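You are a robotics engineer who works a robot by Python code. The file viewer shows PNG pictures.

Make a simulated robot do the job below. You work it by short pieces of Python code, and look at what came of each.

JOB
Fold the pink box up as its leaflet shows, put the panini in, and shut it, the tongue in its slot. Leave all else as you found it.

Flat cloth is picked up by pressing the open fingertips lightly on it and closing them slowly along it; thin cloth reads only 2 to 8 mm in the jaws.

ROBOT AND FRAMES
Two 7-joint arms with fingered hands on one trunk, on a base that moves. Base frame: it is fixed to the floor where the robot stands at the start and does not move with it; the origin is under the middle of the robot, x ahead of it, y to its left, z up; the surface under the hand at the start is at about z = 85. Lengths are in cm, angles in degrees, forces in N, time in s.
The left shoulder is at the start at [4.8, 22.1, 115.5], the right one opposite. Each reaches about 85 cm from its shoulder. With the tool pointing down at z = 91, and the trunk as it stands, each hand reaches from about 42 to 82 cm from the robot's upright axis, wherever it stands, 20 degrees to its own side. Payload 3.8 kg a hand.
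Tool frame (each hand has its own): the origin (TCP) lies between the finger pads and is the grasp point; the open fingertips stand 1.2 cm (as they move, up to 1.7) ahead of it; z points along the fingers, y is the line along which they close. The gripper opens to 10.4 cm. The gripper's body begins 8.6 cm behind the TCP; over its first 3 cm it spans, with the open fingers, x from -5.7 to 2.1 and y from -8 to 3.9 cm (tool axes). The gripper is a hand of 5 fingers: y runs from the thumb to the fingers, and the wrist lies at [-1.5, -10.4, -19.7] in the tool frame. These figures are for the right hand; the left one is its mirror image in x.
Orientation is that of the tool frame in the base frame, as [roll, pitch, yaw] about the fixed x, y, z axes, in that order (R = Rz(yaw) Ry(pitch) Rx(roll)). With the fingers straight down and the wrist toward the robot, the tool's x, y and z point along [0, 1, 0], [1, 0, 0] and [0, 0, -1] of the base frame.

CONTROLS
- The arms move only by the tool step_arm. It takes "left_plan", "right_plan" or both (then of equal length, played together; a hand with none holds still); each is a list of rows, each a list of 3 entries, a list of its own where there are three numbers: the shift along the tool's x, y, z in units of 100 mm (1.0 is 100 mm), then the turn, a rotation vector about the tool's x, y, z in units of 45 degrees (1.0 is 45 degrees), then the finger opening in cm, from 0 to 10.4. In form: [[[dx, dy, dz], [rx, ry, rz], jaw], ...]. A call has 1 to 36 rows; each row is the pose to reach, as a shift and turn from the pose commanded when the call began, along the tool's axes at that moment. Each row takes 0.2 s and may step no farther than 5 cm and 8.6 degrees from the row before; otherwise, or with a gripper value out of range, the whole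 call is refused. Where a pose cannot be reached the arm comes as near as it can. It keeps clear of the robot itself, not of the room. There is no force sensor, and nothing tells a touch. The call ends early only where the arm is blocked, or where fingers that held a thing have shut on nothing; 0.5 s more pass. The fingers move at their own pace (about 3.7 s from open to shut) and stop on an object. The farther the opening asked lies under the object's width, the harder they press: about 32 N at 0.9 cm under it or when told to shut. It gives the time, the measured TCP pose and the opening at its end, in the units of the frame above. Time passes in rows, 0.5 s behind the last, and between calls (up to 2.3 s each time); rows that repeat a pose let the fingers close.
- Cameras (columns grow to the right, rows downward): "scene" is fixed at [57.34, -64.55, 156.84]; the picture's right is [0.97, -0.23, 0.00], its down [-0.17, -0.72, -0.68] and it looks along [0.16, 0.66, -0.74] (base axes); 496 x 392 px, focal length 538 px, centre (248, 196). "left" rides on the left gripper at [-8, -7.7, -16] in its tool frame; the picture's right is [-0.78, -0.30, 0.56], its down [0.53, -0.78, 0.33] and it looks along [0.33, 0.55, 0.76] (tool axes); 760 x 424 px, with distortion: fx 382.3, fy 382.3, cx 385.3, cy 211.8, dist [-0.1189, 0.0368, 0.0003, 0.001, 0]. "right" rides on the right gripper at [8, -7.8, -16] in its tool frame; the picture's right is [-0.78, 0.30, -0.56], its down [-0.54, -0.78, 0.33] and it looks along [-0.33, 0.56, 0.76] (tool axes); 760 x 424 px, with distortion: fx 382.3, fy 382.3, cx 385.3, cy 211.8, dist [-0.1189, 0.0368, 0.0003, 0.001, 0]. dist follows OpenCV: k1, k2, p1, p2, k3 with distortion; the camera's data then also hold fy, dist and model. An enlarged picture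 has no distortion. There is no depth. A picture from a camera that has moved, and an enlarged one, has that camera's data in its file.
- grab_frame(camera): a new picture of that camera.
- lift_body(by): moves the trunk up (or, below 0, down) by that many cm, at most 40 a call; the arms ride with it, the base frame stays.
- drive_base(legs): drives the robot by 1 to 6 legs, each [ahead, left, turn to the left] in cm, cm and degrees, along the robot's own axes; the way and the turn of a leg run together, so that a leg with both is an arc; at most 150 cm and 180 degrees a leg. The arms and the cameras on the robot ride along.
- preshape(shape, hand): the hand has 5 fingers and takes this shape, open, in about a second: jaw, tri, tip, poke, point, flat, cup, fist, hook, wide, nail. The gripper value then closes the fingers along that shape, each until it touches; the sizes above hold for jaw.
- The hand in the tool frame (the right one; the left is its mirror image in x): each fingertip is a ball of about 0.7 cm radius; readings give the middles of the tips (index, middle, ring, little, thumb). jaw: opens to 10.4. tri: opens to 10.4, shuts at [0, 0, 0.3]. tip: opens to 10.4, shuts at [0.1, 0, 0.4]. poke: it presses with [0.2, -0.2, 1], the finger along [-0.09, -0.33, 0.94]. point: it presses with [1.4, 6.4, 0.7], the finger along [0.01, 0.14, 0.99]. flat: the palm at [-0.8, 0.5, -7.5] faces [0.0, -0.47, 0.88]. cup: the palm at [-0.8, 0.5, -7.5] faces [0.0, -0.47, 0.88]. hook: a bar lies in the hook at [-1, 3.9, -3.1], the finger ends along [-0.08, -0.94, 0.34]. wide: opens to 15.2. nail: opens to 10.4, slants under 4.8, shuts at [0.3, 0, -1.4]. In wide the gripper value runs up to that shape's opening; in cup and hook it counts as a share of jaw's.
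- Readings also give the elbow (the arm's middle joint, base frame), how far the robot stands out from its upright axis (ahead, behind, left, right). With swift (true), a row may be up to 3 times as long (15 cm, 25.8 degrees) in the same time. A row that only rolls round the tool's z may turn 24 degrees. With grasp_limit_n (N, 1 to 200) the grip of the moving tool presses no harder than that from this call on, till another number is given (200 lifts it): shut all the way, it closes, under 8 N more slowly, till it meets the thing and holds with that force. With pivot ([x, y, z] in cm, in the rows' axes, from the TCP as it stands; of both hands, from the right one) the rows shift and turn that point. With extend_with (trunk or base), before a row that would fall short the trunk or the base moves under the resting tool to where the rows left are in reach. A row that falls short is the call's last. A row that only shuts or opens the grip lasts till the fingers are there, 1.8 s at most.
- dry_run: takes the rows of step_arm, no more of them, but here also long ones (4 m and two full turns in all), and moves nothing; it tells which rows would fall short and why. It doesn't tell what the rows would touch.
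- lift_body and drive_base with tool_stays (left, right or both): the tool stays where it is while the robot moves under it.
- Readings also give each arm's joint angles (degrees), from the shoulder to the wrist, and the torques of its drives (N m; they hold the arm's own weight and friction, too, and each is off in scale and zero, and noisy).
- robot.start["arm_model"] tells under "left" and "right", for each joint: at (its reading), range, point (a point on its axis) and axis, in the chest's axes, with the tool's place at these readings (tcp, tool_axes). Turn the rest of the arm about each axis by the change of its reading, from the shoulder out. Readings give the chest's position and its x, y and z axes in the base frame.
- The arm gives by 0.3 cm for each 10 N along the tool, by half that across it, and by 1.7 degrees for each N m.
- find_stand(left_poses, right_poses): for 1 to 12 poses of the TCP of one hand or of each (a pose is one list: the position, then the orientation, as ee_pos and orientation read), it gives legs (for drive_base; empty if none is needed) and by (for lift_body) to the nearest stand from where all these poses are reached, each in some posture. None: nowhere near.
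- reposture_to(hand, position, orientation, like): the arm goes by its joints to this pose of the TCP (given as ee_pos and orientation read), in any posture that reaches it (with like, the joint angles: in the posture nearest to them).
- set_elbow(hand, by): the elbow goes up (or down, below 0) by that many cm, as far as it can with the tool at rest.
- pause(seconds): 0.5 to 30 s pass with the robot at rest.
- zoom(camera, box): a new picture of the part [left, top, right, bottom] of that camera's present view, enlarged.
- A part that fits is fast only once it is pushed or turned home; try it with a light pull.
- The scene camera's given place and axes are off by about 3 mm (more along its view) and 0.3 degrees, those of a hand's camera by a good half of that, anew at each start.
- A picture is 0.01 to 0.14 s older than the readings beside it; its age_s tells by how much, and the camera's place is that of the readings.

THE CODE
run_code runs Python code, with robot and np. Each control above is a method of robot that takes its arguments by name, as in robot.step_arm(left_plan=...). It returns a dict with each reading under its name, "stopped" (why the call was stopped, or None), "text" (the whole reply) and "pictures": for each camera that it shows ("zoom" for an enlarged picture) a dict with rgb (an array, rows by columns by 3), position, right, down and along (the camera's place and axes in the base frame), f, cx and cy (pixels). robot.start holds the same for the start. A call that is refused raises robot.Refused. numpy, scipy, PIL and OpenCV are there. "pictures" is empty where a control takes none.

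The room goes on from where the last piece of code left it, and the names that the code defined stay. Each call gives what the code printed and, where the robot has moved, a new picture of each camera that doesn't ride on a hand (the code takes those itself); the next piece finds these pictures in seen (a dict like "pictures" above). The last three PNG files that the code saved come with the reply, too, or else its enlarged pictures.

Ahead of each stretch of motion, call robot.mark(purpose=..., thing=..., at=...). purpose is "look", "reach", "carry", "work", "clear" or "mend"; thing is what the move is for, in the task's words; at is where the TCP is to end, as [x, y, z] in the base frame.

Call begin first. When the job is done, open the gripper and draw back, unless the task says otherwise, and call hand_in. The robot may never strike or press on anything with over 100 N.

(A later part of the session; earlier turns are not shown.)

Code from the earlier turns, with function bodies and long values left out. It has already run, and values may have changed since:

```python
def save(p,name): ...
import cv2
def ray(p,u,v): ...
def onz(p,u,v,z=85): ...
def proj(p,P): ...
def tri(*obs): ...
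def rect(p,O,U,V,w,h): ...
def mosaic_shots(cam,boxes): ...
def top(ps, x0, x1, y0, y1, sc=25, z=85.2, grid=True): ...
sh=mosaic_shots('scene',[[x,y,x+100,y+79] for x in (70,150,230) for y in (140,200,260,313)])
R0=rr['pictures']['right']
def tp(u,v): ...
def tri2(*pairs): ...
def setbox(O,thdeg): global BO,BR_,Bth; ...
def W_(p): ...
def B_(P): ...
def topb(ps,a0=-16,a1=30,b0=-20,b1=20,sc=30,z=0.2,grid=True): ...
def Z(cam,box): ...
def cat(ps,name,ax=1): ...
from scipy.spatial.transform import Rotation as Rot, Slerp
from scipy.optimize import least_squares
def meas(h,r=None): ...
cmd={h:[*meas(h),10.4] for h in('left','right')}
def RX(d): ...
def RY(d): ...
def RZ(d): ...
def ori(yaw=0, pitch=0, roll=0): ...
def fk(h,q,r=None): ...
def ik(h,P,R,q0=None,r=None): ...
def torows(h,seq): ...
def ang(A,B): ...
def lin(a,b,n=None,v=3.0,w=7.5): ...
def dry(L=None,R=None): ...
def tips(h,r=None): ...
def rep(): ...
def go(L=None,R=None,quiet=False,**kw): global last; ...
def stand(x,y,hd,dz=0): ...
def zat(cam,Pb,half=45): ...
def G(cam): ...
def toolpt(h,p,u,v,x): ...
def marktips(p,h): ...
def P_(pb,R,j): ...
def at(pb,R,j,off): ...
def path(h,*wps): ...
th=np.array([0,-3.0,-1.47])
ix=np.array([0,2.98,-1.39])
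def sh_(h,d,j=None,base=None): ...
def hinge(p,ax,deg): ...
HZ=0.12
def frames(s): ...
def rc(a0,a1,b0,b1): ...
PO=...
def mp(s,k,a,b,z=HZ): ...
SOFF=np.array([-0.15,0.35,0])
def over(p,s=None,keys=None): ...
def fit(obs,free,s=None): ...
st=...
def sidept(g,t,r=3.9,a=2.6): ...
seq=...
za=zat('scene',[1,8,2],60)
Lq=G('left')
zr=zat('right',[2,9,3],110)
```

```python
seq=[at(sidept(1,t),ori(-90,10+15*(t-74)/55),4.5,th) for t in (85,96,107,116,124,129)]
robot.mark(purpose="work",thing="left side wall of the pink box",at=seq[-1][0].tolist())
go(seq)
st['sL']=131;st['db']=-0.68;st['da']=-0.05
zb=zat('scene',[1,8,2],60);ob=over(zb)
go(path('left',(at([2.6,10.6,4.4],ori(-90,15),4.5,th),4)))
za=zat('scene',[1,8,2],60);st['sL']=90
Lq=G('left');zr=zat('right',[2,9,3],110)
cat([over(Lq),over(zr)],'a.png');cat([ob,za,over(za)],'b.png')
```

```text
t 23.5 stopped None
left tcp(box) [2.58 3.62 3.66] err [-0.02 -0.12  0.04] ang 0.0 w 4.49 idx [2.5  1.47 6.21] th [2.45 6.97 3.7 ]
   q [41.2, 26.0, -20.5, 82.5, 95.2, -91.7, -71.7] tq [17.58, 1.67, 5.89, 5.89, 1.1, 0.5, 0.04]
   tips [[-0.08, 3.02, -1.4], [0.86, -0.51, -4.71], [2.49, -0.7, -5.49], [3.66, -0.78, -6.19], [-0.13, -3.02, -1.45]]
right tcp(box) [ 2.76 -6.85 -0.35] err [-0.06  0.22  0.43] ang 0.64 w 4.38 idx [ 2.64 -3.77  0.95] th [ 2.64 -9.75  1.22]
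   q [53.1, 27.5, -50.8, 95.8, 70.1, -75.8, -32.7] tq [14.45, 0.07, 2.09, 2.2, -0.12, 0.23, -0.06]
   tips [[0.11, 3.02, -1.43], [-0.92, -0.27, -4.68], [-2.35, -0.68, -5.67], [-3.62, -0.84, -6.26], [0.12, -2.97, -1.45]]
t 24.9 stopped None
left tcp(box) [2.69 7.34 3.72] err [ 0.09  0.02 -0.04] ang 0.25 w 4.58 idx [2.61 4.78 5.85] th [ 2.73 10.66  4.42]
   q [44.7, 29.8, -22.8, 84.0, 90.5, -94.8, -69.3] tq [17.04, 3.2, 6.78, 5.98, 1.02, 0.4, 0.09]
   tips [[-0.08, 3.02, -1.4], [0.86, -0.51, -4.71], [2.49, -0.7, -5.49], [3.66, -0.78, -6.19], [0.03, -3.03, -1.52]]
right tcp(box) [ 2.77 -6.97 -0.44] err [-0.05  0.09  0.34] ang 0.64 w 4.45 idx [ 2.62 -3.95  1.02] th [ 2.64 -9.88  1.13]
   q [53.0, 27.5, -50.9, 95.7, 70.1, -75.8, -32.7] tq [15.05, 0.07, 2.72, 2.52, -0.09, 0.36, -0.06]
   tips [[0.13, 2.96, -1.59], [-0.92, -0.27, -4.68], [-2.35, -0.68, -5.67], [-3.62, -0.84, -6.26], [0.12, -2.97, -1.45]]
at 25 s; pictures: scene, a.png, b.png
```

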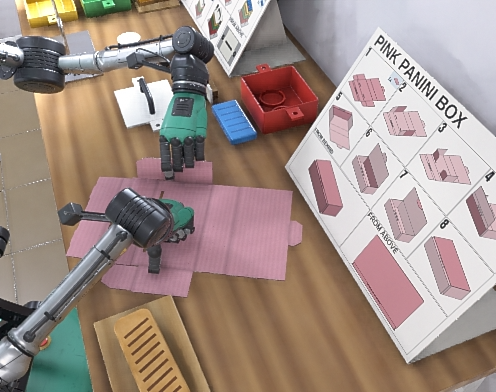

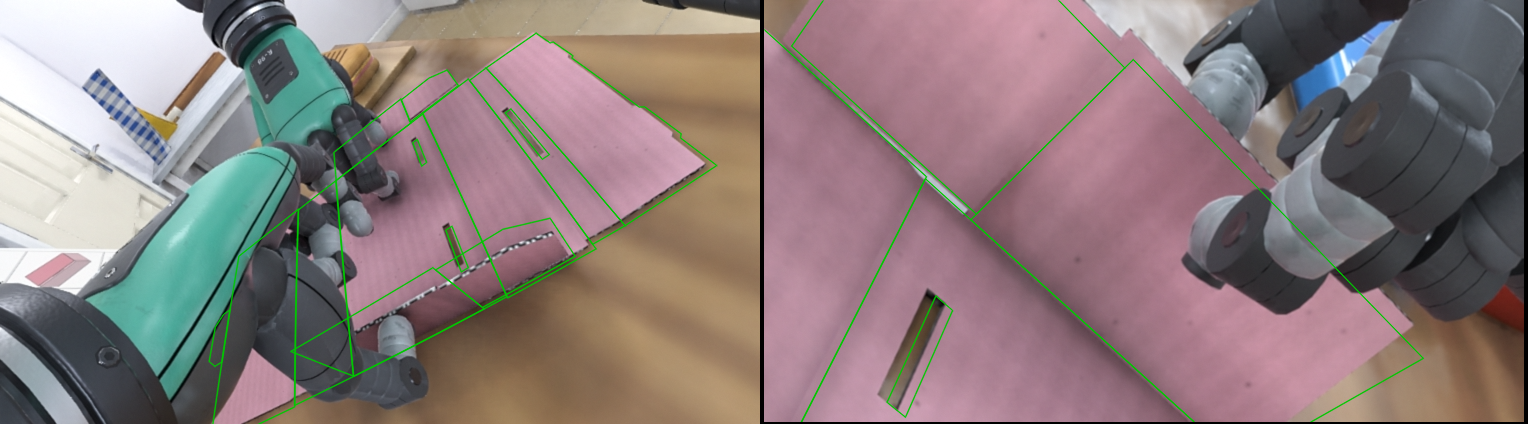

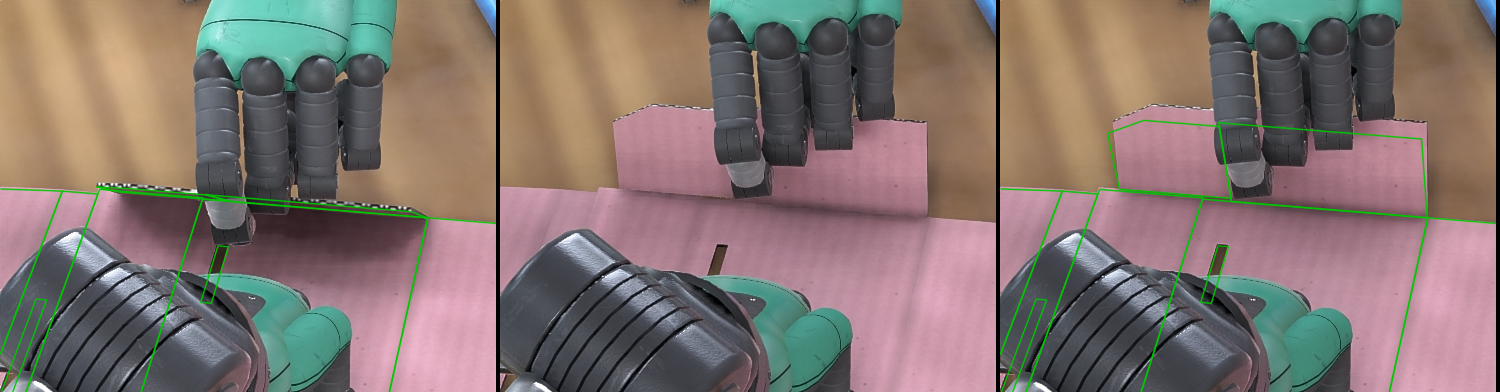

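```python
robot.mark(purpose="clear",thing="left side wall of the pink box",at=W_([2.6,10,4]).tolist())
go(path('left',(at([2.6,13.2,4.2],ori(-90,15),4.5,th),3)))
za=zat('scene',[1,8,2],60);st['sL']=70
Lq=G('left');zr=zat('right',[2,9,3],110)
cat([over(Lq),over(zr)],'a.png');cat([za,over(za)],'b.png')
```

```text
t 25.9 stopped None
left tcp(box) [2.55 9.79 3.46] err [-0.05 -0.13 -0.1 ] ang 0.1 w 4.58 idx [2.47 7.23 5.59] th [ 2.58 13.11  4.15]
   q [44.7, 31.5, -21.5, 81.7, 91.6, -96.3, -72.2] tq [18.04, 3.8, 7.16, 5.4, 1.08, 0.32, -0.01]
   tips [[-0.08, 3.02, -1.4], [0.86, -0.51, -4.71], [2.49, -0.7, -5.49], [3.66, -0.78, -6.19], [0.03, -3.03, -1.52]]
right tcp(box) [ 2.76 -6.79 -0.36] err [-0.06  0.27  0.42] ang 0.64 w 4.33 idx [ 2.63 -3.76  0.86] th [ 2.64 -9.7   1.21]
   q [53.1, 27.4, -50.8, 95.8, 70.1, -75.7, -32.7] tq [14.49, 0.46, 2.17, 2.28, -0.16, 0.06, -0.06]
   tips [[0.12, 2.98, -1.35], [-0.92, -0.27, -4.68], [-2.35, -0.68, -5.67], [-3.62, -0.84, -6.26], [0.12, -2.97, -1.45]]
at 26 s; pictures: scene, a.png, b.png
```

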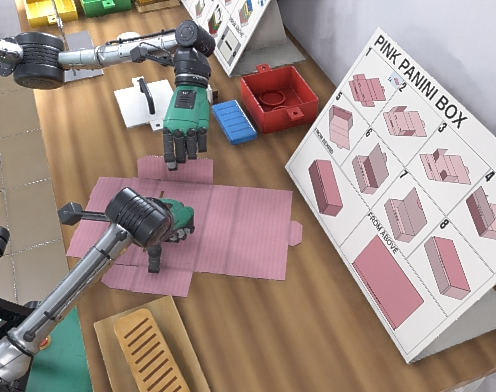

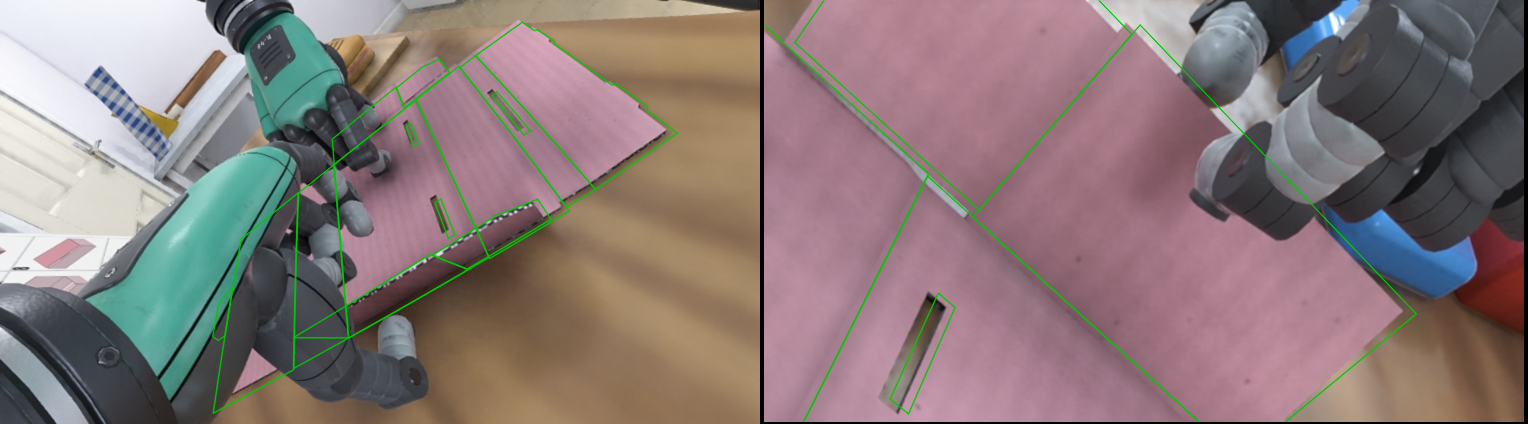

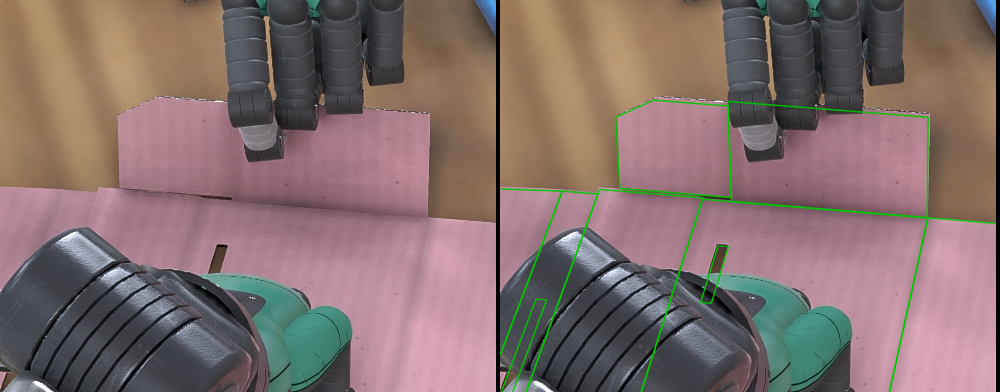

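```python
seq=path('left',(at(sidept(1,75),ori(-90,17),4.5,th),2))
seq+=[at(sidept(1,t),ori(-90,17+15*(t-75)/80),4.5,th) for t in (90,105,120,132,142,150,155)]
robot.mark(purpose="work",thing="left side wall of the pink box",at=seq[-1][0].tolist())
go(seq)
st['sL']=153
zb=zat('scene',[1,8,2],60);ob=over(zb);obr=over(zat('right',[0,6,2],110));obl=over(G('left'))
go(path('left',(at(sidept(1,120),ori(-90,24),4.5,th),2),(at([2.6,11.2,4.0],ori(-90,8),4.5,th),3)))
za=zat('scene',[1,8,2],60);st['sL']=88
Lq=G('left');zr=zat('right',[2,9,3],110)
cat([obl,obr],'c.png');cat([over(Lq),over(zr)],'a.png');cat([ob,za,over(za)],'b.png')
```

```text
t 28.2 stopped None
left tcp(box) [2.62 2.88 3.42] err [0.02 0.43 0.54] ang 0.77 w 4.48 idx [2.53 1.03 6.19] th [2.65 6.14 3.2 ]
   q [39.1, 23.8, -18.1, 80.0, 98.5, -91.0, -75.3] tq [11.64, -2.53, -1.39, 4.83, 0.89, 0.25, -0.02]
   tips [[-0.08, 3.02, -1.4], [0.86, -0.51, -4.71], [2.49, -0.7, -5.49], [3.66, -0.78, -6.19], [0.04, -2.9, -1.52]]
right tcp(box) [ 2.75 -6.79 -0.37] err [-0.07  0.28  0.41] ang 0.7 w 4.33 idx [ 2.59 -3.8   0.92] th [ 2.64 -9.7   1.2 ]
   q [53.0, 27.5, -50.8, 95.7, 70.1, -75.8, -32.8] tq [14.42, -0.48, 2.16, 2.61, 0.09, 0.51, -0.04]
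   tips [[0.14, 2.93, -1.41], [-0.92, -0.27, -4.68], [-2.35, -0.68, -5.67], [-3.62, -0.84, -6.26], [0.12, -2.97, -1.45]]
t 29.7 stopped None
left tcp(box) [2.59 8.1  2.94] err [-0.01  0.08 -0.02] ang 0.37 w 4.5 idx [2.52 5.31 4.74] th [ 2.49 11.32  4.02]
   q [46.0, 30.7, -25.5, 85.8, 85.6, -95.3, -67.3] tq [17.85, 2.5, 7.47, 4.8, 0.88, 0.38, -0.03]
   tips [[-0.08, 3.02, -1.4], [0.86, -0.51, -4.71], [2.49, -0.7, -5.49], [3.66, -0.78, -6.19], [-0.08, -3.04, -1.51]]
right tcp(box) [ 2.74 -6.85 -0.37] err [-0.08  0.21  0.41] ang 0.7 w 4.46 idx [ 2.62 -3.82  0.87] th [ 2.63 -9.76  1.2 ]
   q [53.0, 27.5, -50.8, 95.8, 70.1, -75.8, -32.8] tq [14.69, -0.03, 2.39, 2.41, -0.08, 0.37, -0.04]
   tips [[0.1, 2.98, -1.37], [-0.92, -0.27, -4.68], [-2.35, -0.68, -5.67], [-3.62, -0.84, -6.26], [0.12, -2.97, -1.45]]
at 30 s; pictures: scene, c.png, a.png, b.png
```

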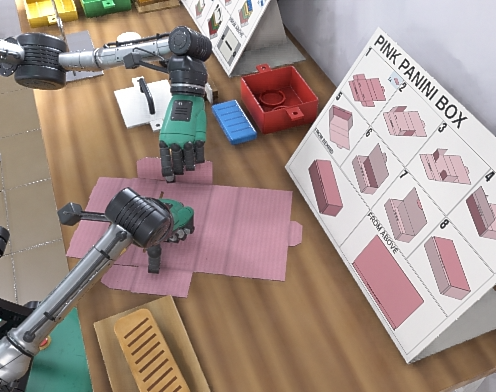

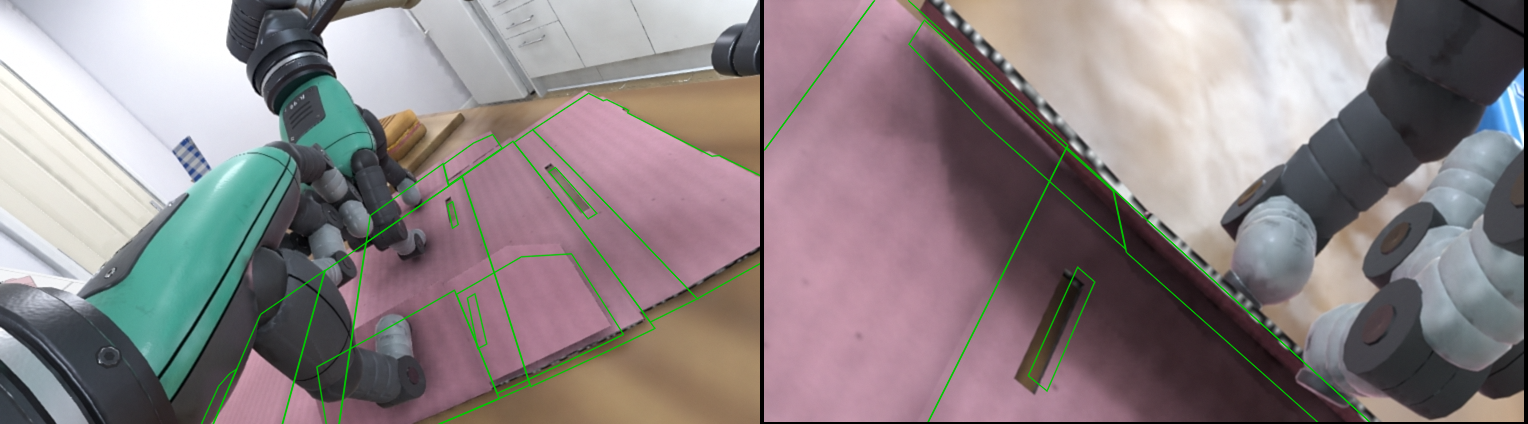

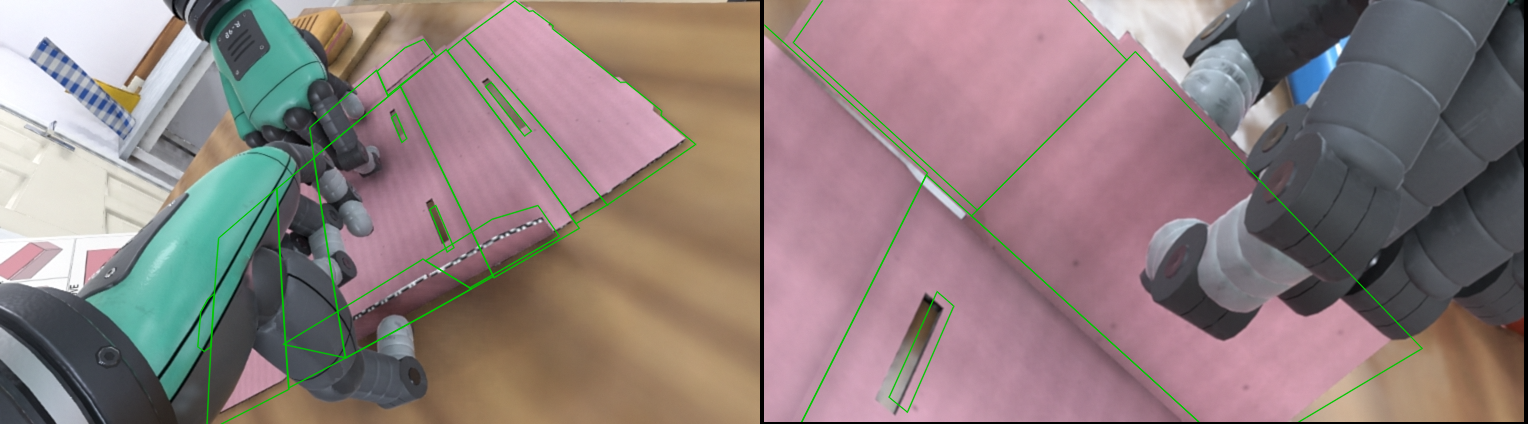

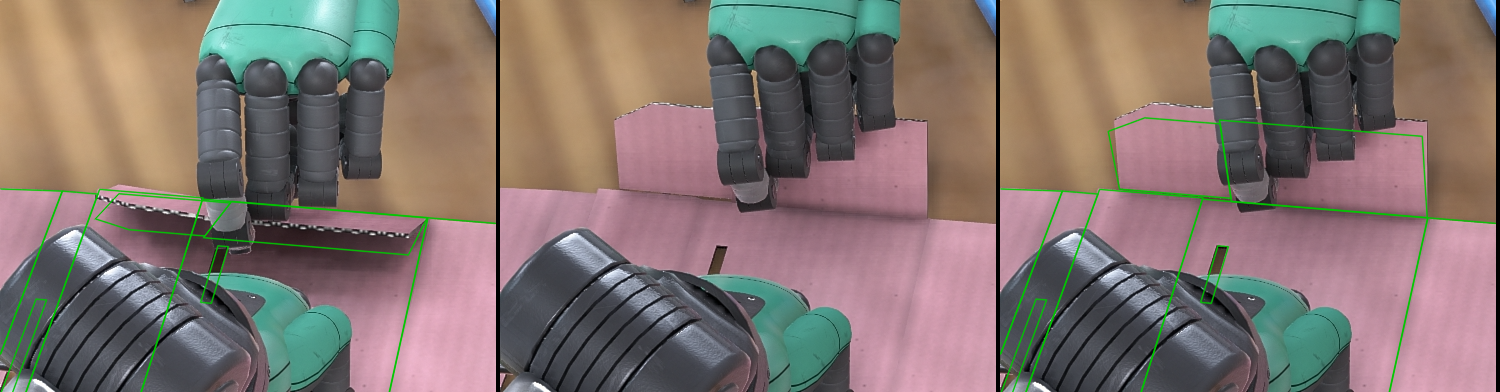

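```python
st['sL']=77
ims=[topb(sh,-6,10,-28,-12,sc=30,z=z) for z in (1.0,4.4)]
ims.append(topb([R0],-6,10,-28,-12,sc=30,z=3.0))
cat(ims,'a.png')
```

```text
at 30 s; pictures: a.png
```

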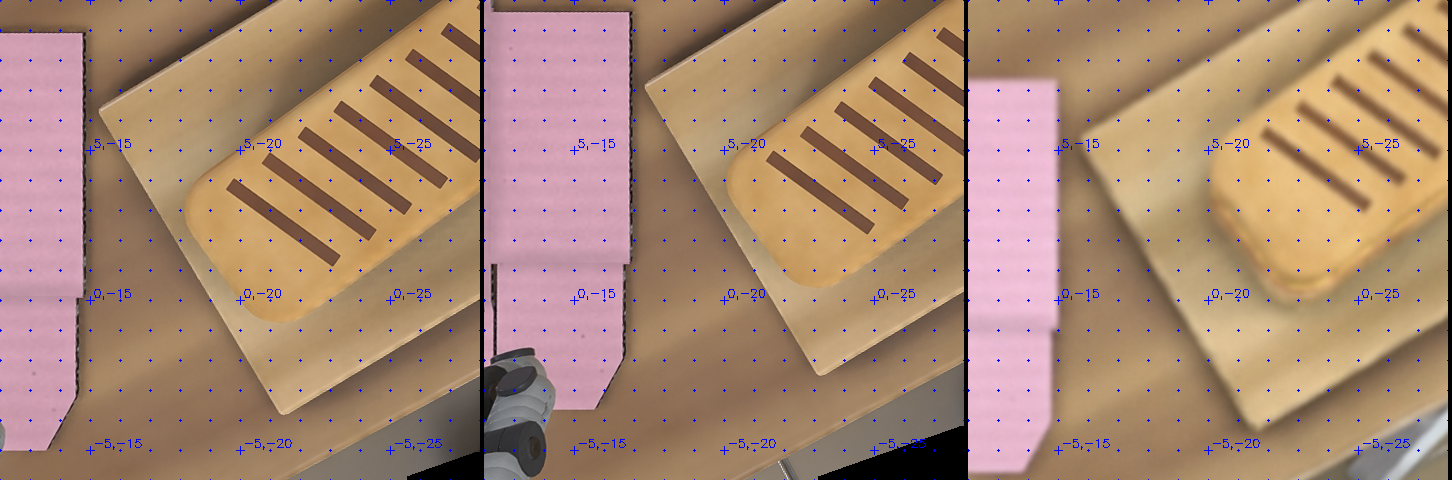

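```python
robot.mark(purpose="reach",thing="right side wall of the pink box",at=at([1.6,-16.3,0.6],ori(90,6),4.5,th)[0].tolist())
Lp=path('left',(at([1.8,4.75,1.8],ori(-90,-15),4.5,ix),4),(at([1.8,4.75,0.45],ori(-90,-16),4.5,ix),3))
Rp=path('right',(at([2.4,-11,2.2],ori(90,1),4.5,th),1),(at([1.7,-15.8,2.0],ori(90,6),4.5,th),3),(at([1.6,-16.3,0.62],ori(90,6),4.5,th),3))
go(Lp,Rp)
cat([zat('left',tips('left')[0],90),zat('right',tips('right')[4],90)],'a.png')
cat([zat('left',tips('right')[4],62),over(G('right'))],'b.png')
```

```text
t 31.5 stopped None
left tcp(box) [1.7  7.93 0.2 ] err [-0.1  -0.07  0.26] ang 0.51 w 4.36 idx [1.67 4.8  0.87] th [ 1.62 10.45  2.47]
   q [51.5, 30.7, -39.9, 92.0, 68.9, -97.5, -57.0] tq [13.68, 2.74, 6.42, 2.6, -0.19, 0.02, 0.0]
   tips [[-0.03, 2.83, -1.48], [0.86, -0.51, -4.71], [2.49, -0.7, -5.49], [3.66, -0.78, -6.19], [-0.08, -3.04, -1.51]]
right tcp(box) [  1.36 -13.03   0.12] err [-0.24  0.14  0.65] ang 0.51 w 4.42 idx [  1.26 -10.19   1.77] th [  1.37 -16.14   1.29]
   q [43.0, 40.0, -41.8, 104.9, 79.9, -70.6, -40.5] tq [10.84, 3.17, 1.62, 1.55, -0.22, -0.57, 0.01]
   tips [[0.1, 2.98, -1.37], [-0.92, -0.27, -4.68], [-2.35, -0.68, -5.67], [-3.62, -0.84, -6.26], [-0.01, -2.99, -1.46]]
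at 31 s; pictures: scene, a.png, b.png
```

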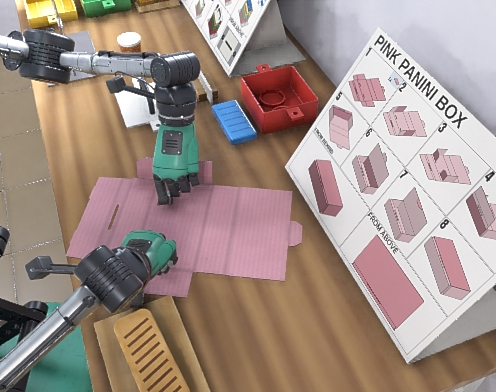

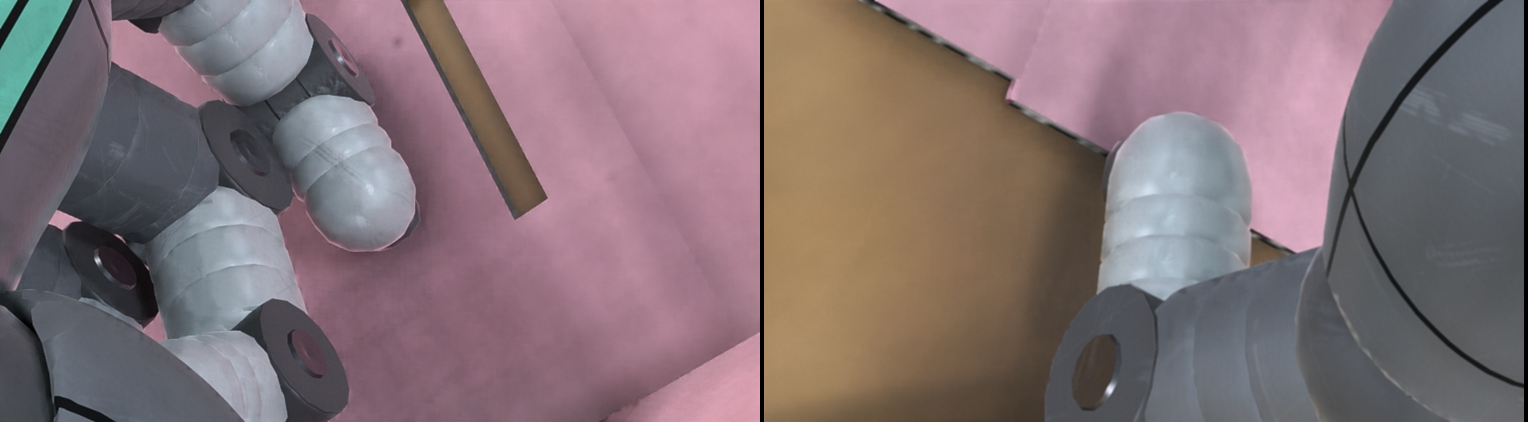

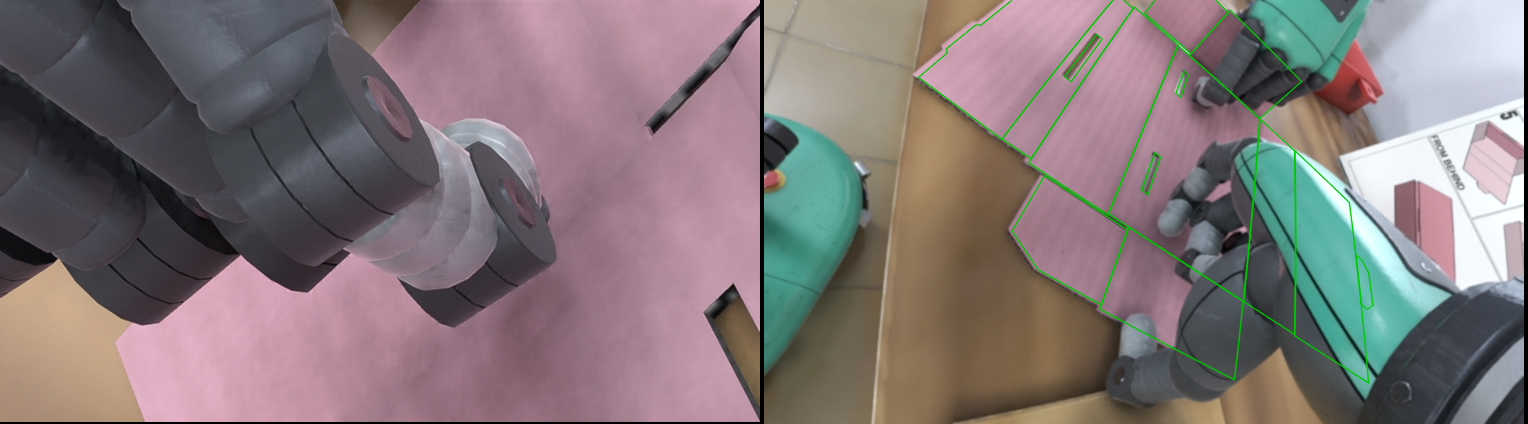

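```python
robot.mark(purpose="mend",thing="right side wall of the pink box",at=at([1.2,-16.35,0.6],ori(70,6),4.5,th)[0].tolist())
Rp=path('right',(at([1.5,-16.3,1.4],ori(87,6),4.5,th),1),(at([1.2,-16.35,1.3],ori(70,6),4.5,th),3),(at([1.2,-16.35,0.62],ori(70,6),4.5,th),2))
go(path('left',(sh_('left',[0,0,-0.15]),2)),Rp)
cat([zat('right',tips('right')[4]+[0,-1,0],110),over(G('right'))],'b.png')
```

```text
t 33.1 stopped None
left tcp(box) [1.71 8.01 0.39] err [-0.09  0.01  0.6 ] ang 0.64 w 4.35 idx [1.6  4.83 0.98] th [ 1.62 10.53  2.52]
   q [51.4, 30.9, -39.6, 92.0, 69.2, -97.5, -57.2] tq [12.1, 1.94, 4.45, 2.35, -0.08, 0.19, -0.01]
   tips [[-0.11, 2.91, -1.41], [0.86, -0.51, -4.71], [2.49, -0.7, -5.49], [3.66, -0.78, -6.19], [-0.09, -3.0, -1.38]]
right tcp(box) [  2.14 -13.42  -0.2 ] err [-0.13 -0.02  0.33] ang 0.28 w 4.38 idx [  3.02 -10.73   1.46] th [  0.91 -16.27   0.94]
   q [37.3, 43.2, -40.5, 113.1, 64.5, -62.7, -16.5] tq [13.98, 3.07, 4.0, 2.76, -0.3, 0.91, -0.1]
   tips [[0.1, 2.98, -1.37], [-0.92, -0.27, -4.68], [-2.35, -0.68, -5.67], [-3.62, -0.84, -6.26], [0.17, -2.97, -1.45]]
at 33 s; pictures: scene, b.png
```

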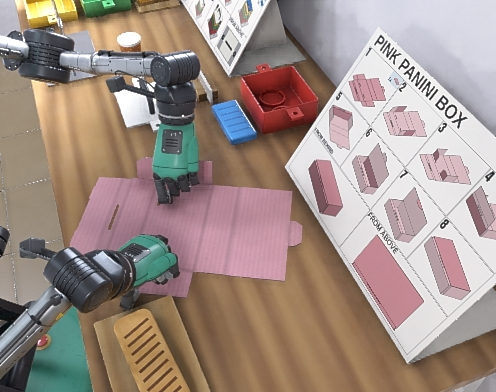

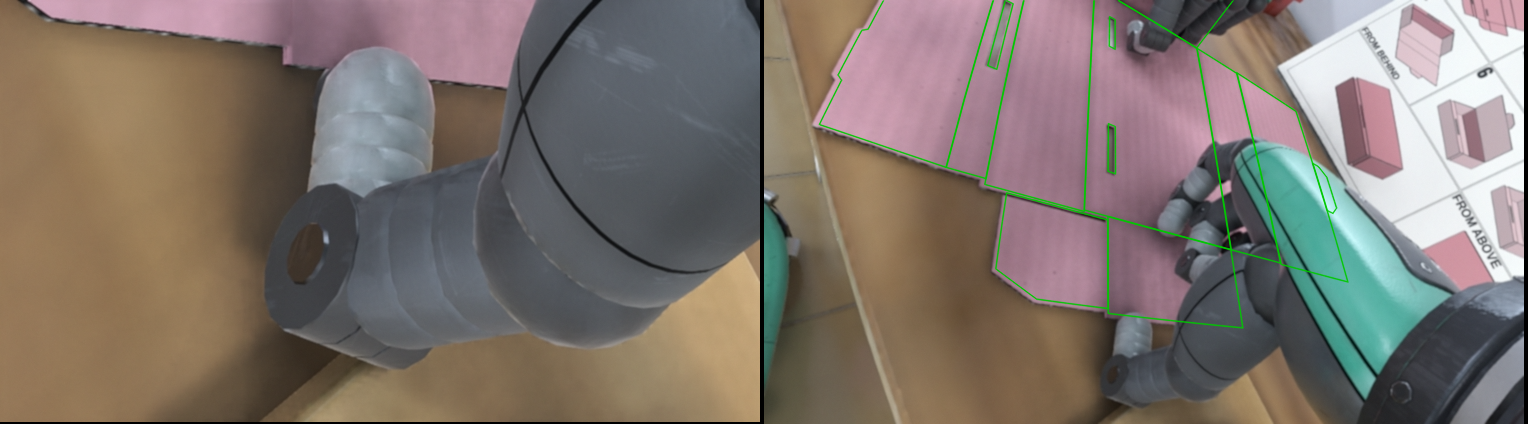

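```python
z0=zat('right',tips('right')[4],62)
robot.mark(purpose="work",thing="right side wall of the pink box",at=sh_('right',[0.3,0.85,0])[0].tolist())
go(None,path('right',(sh_('right',[0.3,0.85,0]),4)))
cat([z0,zat('right',tips('right')[4],62)],'a.png')
cat([zat('left',tips('right')[4],62),over(G('right'))],'b.png')
```

```text
t 34.4 stopped None
left tcp(box) [1.71 8.06 0.4 ] err [-0.09  0.06  0.61] ang 0.74 w 4.39 idx [1.6  4.88 0.99] th [ 1.62 10.59  2.52]
   q [51.4, 30.9, -39.6, 92.1, 69.2, -97.5, -57.2] tq [11.98, 1.23, 4.23, 2.64, -0.03, 0.32, -0.09]
   tips [[-0.11, 2.91, -1.41], [0.86, -0.51, -4.71], [2.49, -0.7, -5.49], [3.66, -0.78, -6.19], [-0.09, -3.0, -1.38]]
right tcp(box) [  2.47 -12.56  -0.17] err [-0.11 -0.01  0.36] ang 0.37 w 4.42 idx [ 3.35 -9.87  1.49] th [  1.47 -15.46   1.06]
   q [38.5, 41.7, -41.2, 112.0, 63.7, -63.2, -16.1] tq [13.28, 1.44, 3.31, 2.8, 0.08, 1.02, -0.05]
   tips [[0.1, 2.98, -1.37], [-0.92, -0.27, -4.68], [-2.35, -0.68, -5.67], [-3.62, -0.84, -6.26], [-0.07, -2.93, -1.53]]
at 34 s; pictures: scene, a.png, b.png
```

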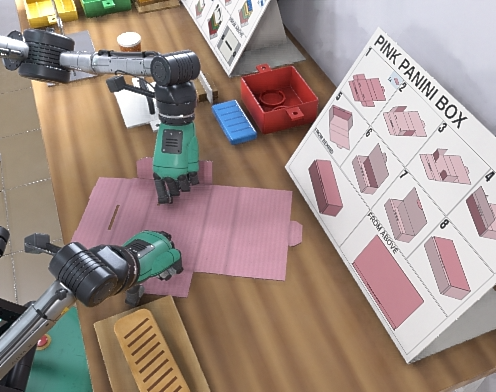

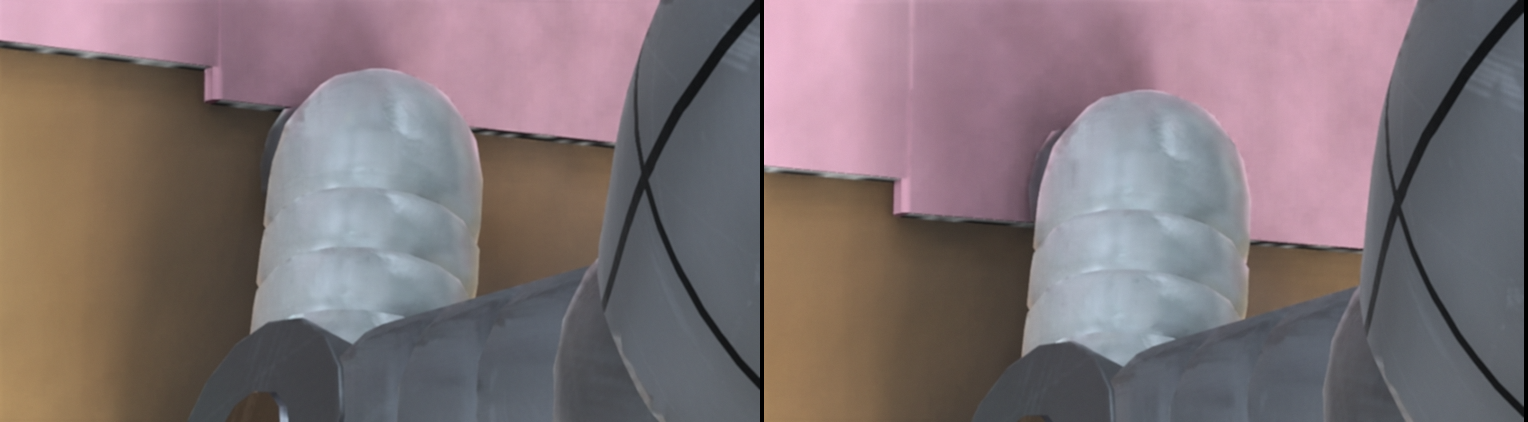

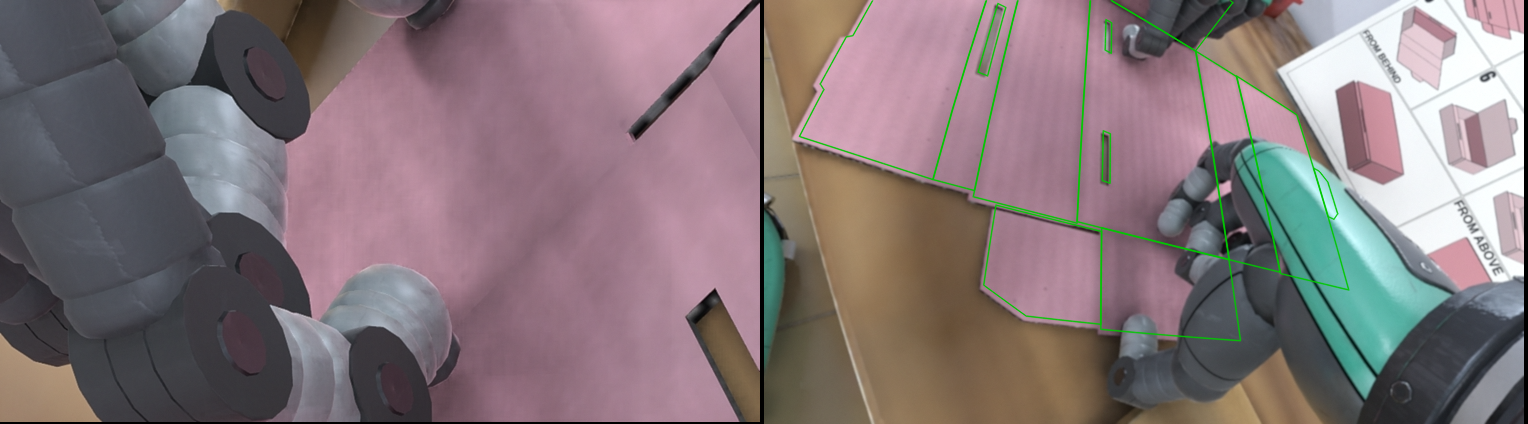

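```python
robot.mark(purpose="mend",thing="right side wall of the pink box",at=at([-0.45,-15.6,0.55],ori(72,5),4.5,th)[0].tolist())
Rp=path('right',(at([1.0,-15.7,1.3],ori(70,5),4.5,th),1),(at([-0.85,-16.65,1.15],ori(72,4),4.5,th),2),(at([-0.85,-16.65,0.55],ori(72,4),4.5,th),2))
go(None,Rp)
z0=zat('right',tips('right')[4],62)
go(None,path('right',(at([-0.45,-15.55,0.55],ori(72,7),4.5,th),5)))
cat([z0,zat('right',tips('right')[4],62)],'a.png')
cat([zat('left',tips('right')[4],62),over(G('right'))],'b.png')
```

```text
t 35.8 stopped None
left tcp(box) [1.72 8.04 0.42] err [-0.08  0.04  0.63] ang 0.74 w 4.38 idx [1.6  4.86 1.01] th [ 1.63 10.52  2.68]
   q [51.4, 30.9, -39.5, 92.1, 69.2, -97.5, -57.3] tq [11.9, 0.96, 3.81, 2.47, -0.05, 0.4, 0.0]
   tips [[-0.11, 2.91, -1.41], [0.86, -0.51, -4.71], [2.49, -0.7, -5.49], [3.66, -0.78, -6.19], [-0.09, -2.99, -1.53]]
right tcp(box) [  0.09 -13.68  -0.54] err [-0.02  0.02  0.17] ang 0.3 w 4.47 idx [  0.87 -10.91   1.03] th [ -0.93 -16.64   0.72]
   q [36.6, 44.7, -41.3, 116.4, 64.3, -64.4, -16.2] tq [13.54, 1.69, 3.35, 2.89, 0.18, 0.61, 0.07]
   tips [[0.1, 2.98, -1.37], [-0.92, -0.27, -4.68], [-2.35, -0.68, -5.67], [-3.62, -0.84, -6.26], [0.06, -3.03, -1.47]]
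t 37.1 stopped None
left tcp(box) [1.71 8.04 0.41] err [-0.09  0.04  0.62] ang 0.55 w 4.39 idx [1.59 4.86 0.99] th [ 1.62 10.51  2.68]
   q [51.4, 30.9, -39.5, 92.0, 69.1, -97.5, -57.3] tq [11.93, 0.53, 3.48, 3.39, 0.46, 0.5, 0.1]
   tips [[-0.11, 2.91, -1.41], [0.86, -0.51, -4.71], [2.49, -0.7, -5.49], [3.66, -0.78, -6.19], [-0.09, -2.99, -1.53]]
right tcp(box) [  0.44 -12.76  -0.3 ] err [-0.08 -0.22  0.24] ang 0.55 w 4.65 idx [  1.21 -10.06   1.4 ] th [ -0.74 -15.88   0.73]
   q [36.1, 43.7, -40.8, 115.6, 64.6, -62.2, -17.1] tq [12.15, -0.37, 2.93, 3.18, 0.31, 2.41, 0.07]
   tips [[0.1, 2.98, -1.37], [-0.92, -0.27, -4.68], [-2.35, -0.68, -5.67], [-3.62, -0.84, -6.26], [0.17, -3.19, -1.4]]
at 37 s; pictures: scene, a.png, b.png
```

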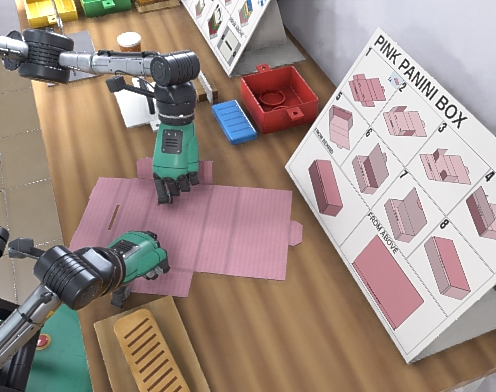

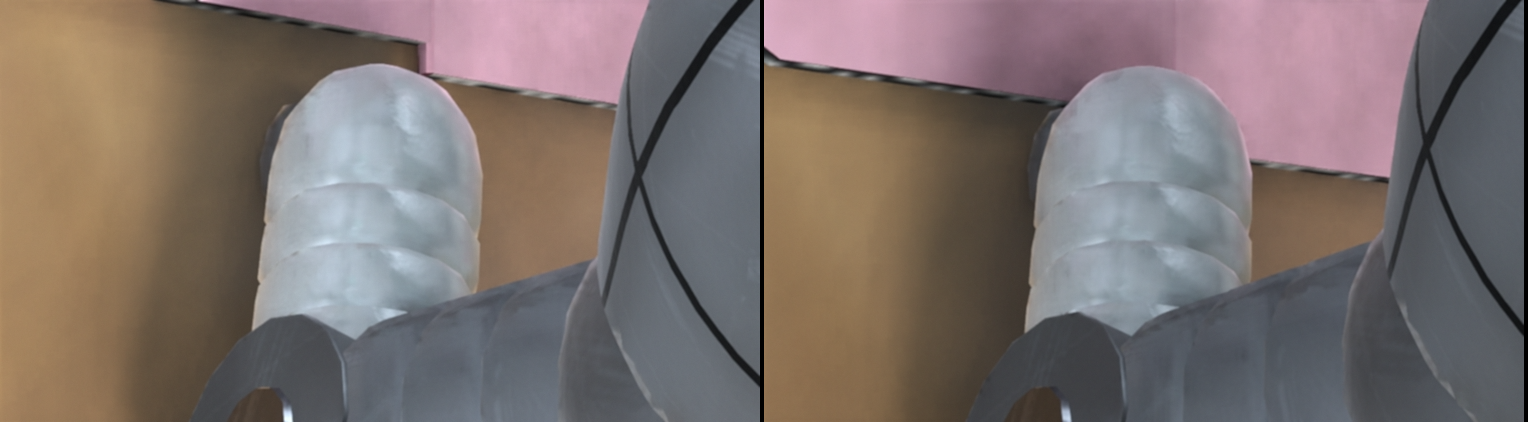

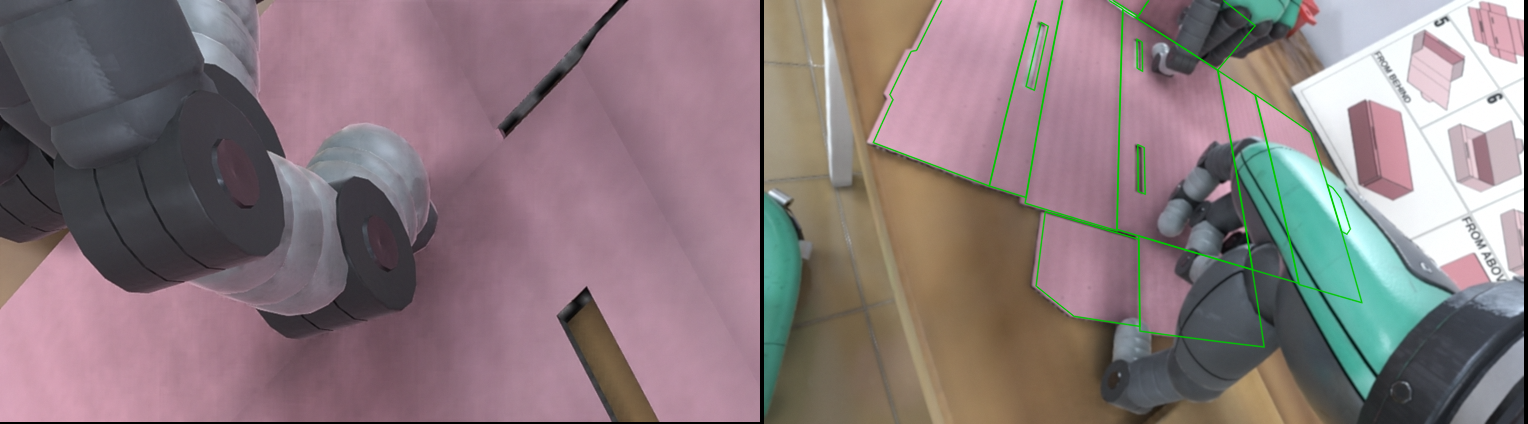

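```python
c0=list(cmd['right']);seq=[]
for t in (4,8,13,19,25,31,37,43,49,55,61):
    tr=np.radians(t);r_=4.7-0.35
    seq.append(sh_('right',[0,-(r_*(np.cos(tr)-1)),r_*np.sin(tr)+0.15*min(1,t/8)],base=c0))
e=seq[-1]
seq+=lin(e,sh_('right',[0.3,-0.8,0.5],base=e),1);seq+=lin(seq[-1],at([1.2,-15.6,4.4],ori(80,9),4.5,th),2)
robot.mark(purpose="work",thing="right side wall of the pink box",at=seq[-1][0].tolist())
go(None,seq)
st['sR']=28;st['db']=-0.75
cat([over(G('left')),over(G('right'))],'b.png')
```

```text
t 40.4 stopped None
left tcp(box) [1.84 7.88 0.31] err [ 0.04 -0.11  0.52] ang 0.73 w 4.42 idx [1.83 4.59 0.89] th [ 1.75 10.36  2.57]
   q [51.4, 30.9, -39.5, 92.1, 69.2, -97.5, -57.2] tq [11.53, 0.77, 2.78, 2.79, 0.43, 0.32, 0.08]
   tips [[-0.01, 3.02, -1.43], [0.86, -0.51, -4.71], [2.49, -0.7, -5.49], [3.66, -0.78, -6.19], [-0.09, -2.99, -1.53]]
right tcp(box) [  1.56 -12.31   3.43] err [-0.2   0.14  0.01] ang 0.33 w 4.49 idx [ 1.94 -9.61  5.24] th [  0.86 -15.51   4.49]
   q [41.1, 42.2, -38.5, 112.0, 75.4, -66.5, -26.9] tq [16.44, 2.13, 4.82, 3.04, 0.34, 0.86, -0.02]
   tips [[0.1, 2.98, -1.37], [-0.92, -0.27, -4.68], [-2.35, -0.68, -5.67], [-3.62, -0.84, -6.26], [0.11, -3.06, -1.55]]
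at 40 s; pictures: scene, b.png
```

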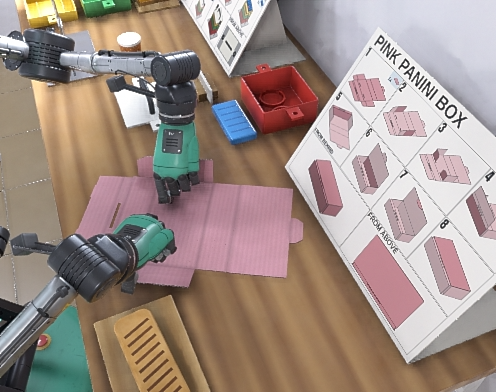

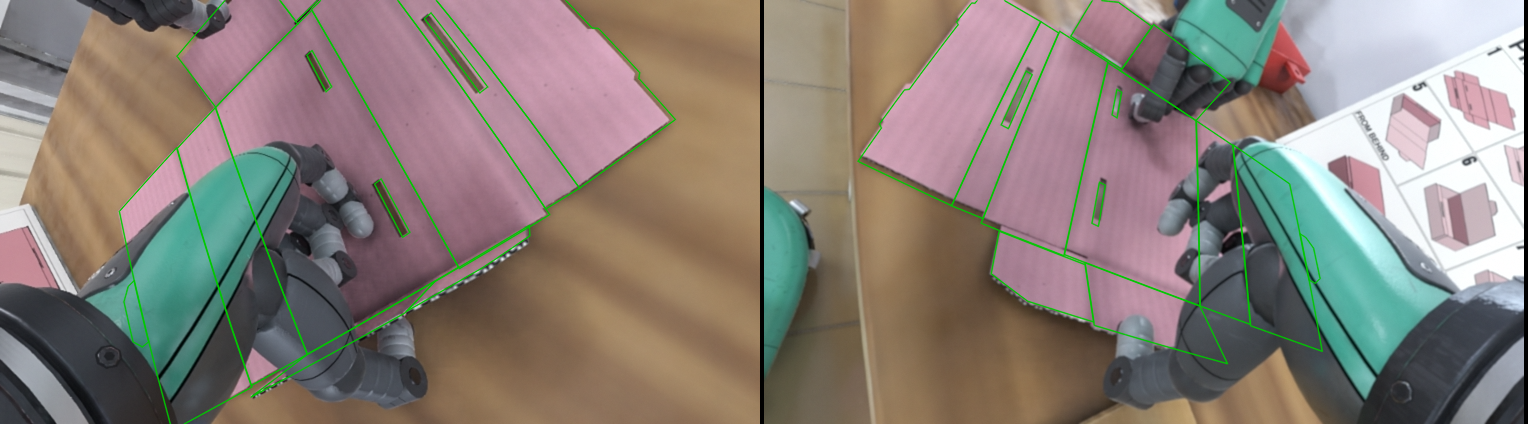

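```python
st['db']=-0.5
seq=path('right',(at([1.1,-16.1,3.2],ori(80,10),4.5,th),1),(at([1.1,-16.0,1.8],ori(80,10),4.5,th),1),(at([1.1,-15.4,1.05],ori(80,11),4.5,th),2),(at(sidept(-1,28,a=1.4),ori(80,13),4.5,th),2))
for t in (36,45,55,66,78,90,102,114,125,135,143,149,152):
    s=(t-28)/124;seq.append(at(sidept(-1,t,a=1.4+1.4*min(1,2*s)),ori(80+8*min(1,2*s),13+18*s),4.5,th))
robot.mark(purpose="work",thing="right side wall of the pink box",at=seq[-1][0].tolist())
go(None,seq)
st['sR']=141;o1=over(G('right'));o2=over(G('left'))
go(None,path('right',(at(sidept(-1,120),ori(88,24),4.5,th),2),(at([2.0,-12.6,4.0],ori(85,10),4.5,th),3)))
st['sR']=77
cat([o2,o1],'a.png')
cat([over(G('left')),over(G('right'))],'b.png');cat([over(zat('scene',[3,0,2],110))],'c.png')
```

```text
t 44.7 stopped None
left tcp(box) [1.74 7.86 0.43] err [-0.06 -0.14  0.64] ang 0.54 w 4.44 idx [1.72 4.56 1.  ] th [ 1.64 10.33  2.7 ]
   q [51.4, 30.9, -39.6, 92.1, 69.1, -97.5, -57.2] tq [11.95, 0.09, 3.52, 3.45, 0.35, 0.39, -0.01]
   tips [[-0.01, 3.02, -1.43], [0.86, -0.51, -4.71], [2.49, -0.7, -5.49], [3.66, -0.78, -6.19], [-0.09, -2.99, -1.53]]
right tcp(box) [ 2.81 -4.14  3.47] err [-0.1  -0.39  0.48] ang 0.66 w 4.41 idx [ 2.77 -2.26  6.16] th [ 2.74 -7.4   3.26]
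   q [37.1, 30.1, -36.7, 99.2, 90.2, -55.3, -51.9] tq [12.43, -1.46, 0.12, 2.93, 0.13, 0.76, -0.08]
   tips [[0.1, 2.98, -1.37], [-0.92, -0.27, -4.68], [-2.35, -0.68, -5.67], [-3.62, -0.84, -6.26], [-0.06, -2.92, -1.48]]
t 46.9 stopped None
left tcp(box) [1.75 7.83 0.45] err [-0.05 -0.17  0.66] ang 0.74 w 4.38 idx [1.67 4.58 0.88] th [ 1.66 10.31  2.71]
   q [51.4, 30.9, -39.5, 92.2, 69.3, -97.5, -57.2] tq [12.2, 1.71, 4.02, 2.14, -0.42, 0.42, -0.09]
   tips [[-0.06, 3.02, -1.27], [0.86, -0.51, -4.71], [2.49, -0.7, -5.49], [3.66, -0.78, -6.19], [-0.09, -2.99, -1.53]]
right tcp(box) [ 2.25 -9.41  3.  ] err [-0.03 -0.01 -0.07] ang 0.37 w 4.38 idx [ 2.4  -6.71  4.86] th [  1.81 -12.49   3.83]
   q [45.4, 37.1, -42.4, 105.9, 77.5, -67.0, -32.1] tq [17.19, 1.08, 4.49, 3.48, 0.33, 0.96, 0.0]
   tips [[0.1, 2.98, -1.37], [-0.92, -0.27, -4.68], [-2.35, -0.68, -5.67], [-3.62, -0.84, -6.26], [0.16, -2.92, -1.35]]
at 47 s; pictures: scene, a.png, b.png, c.png
```

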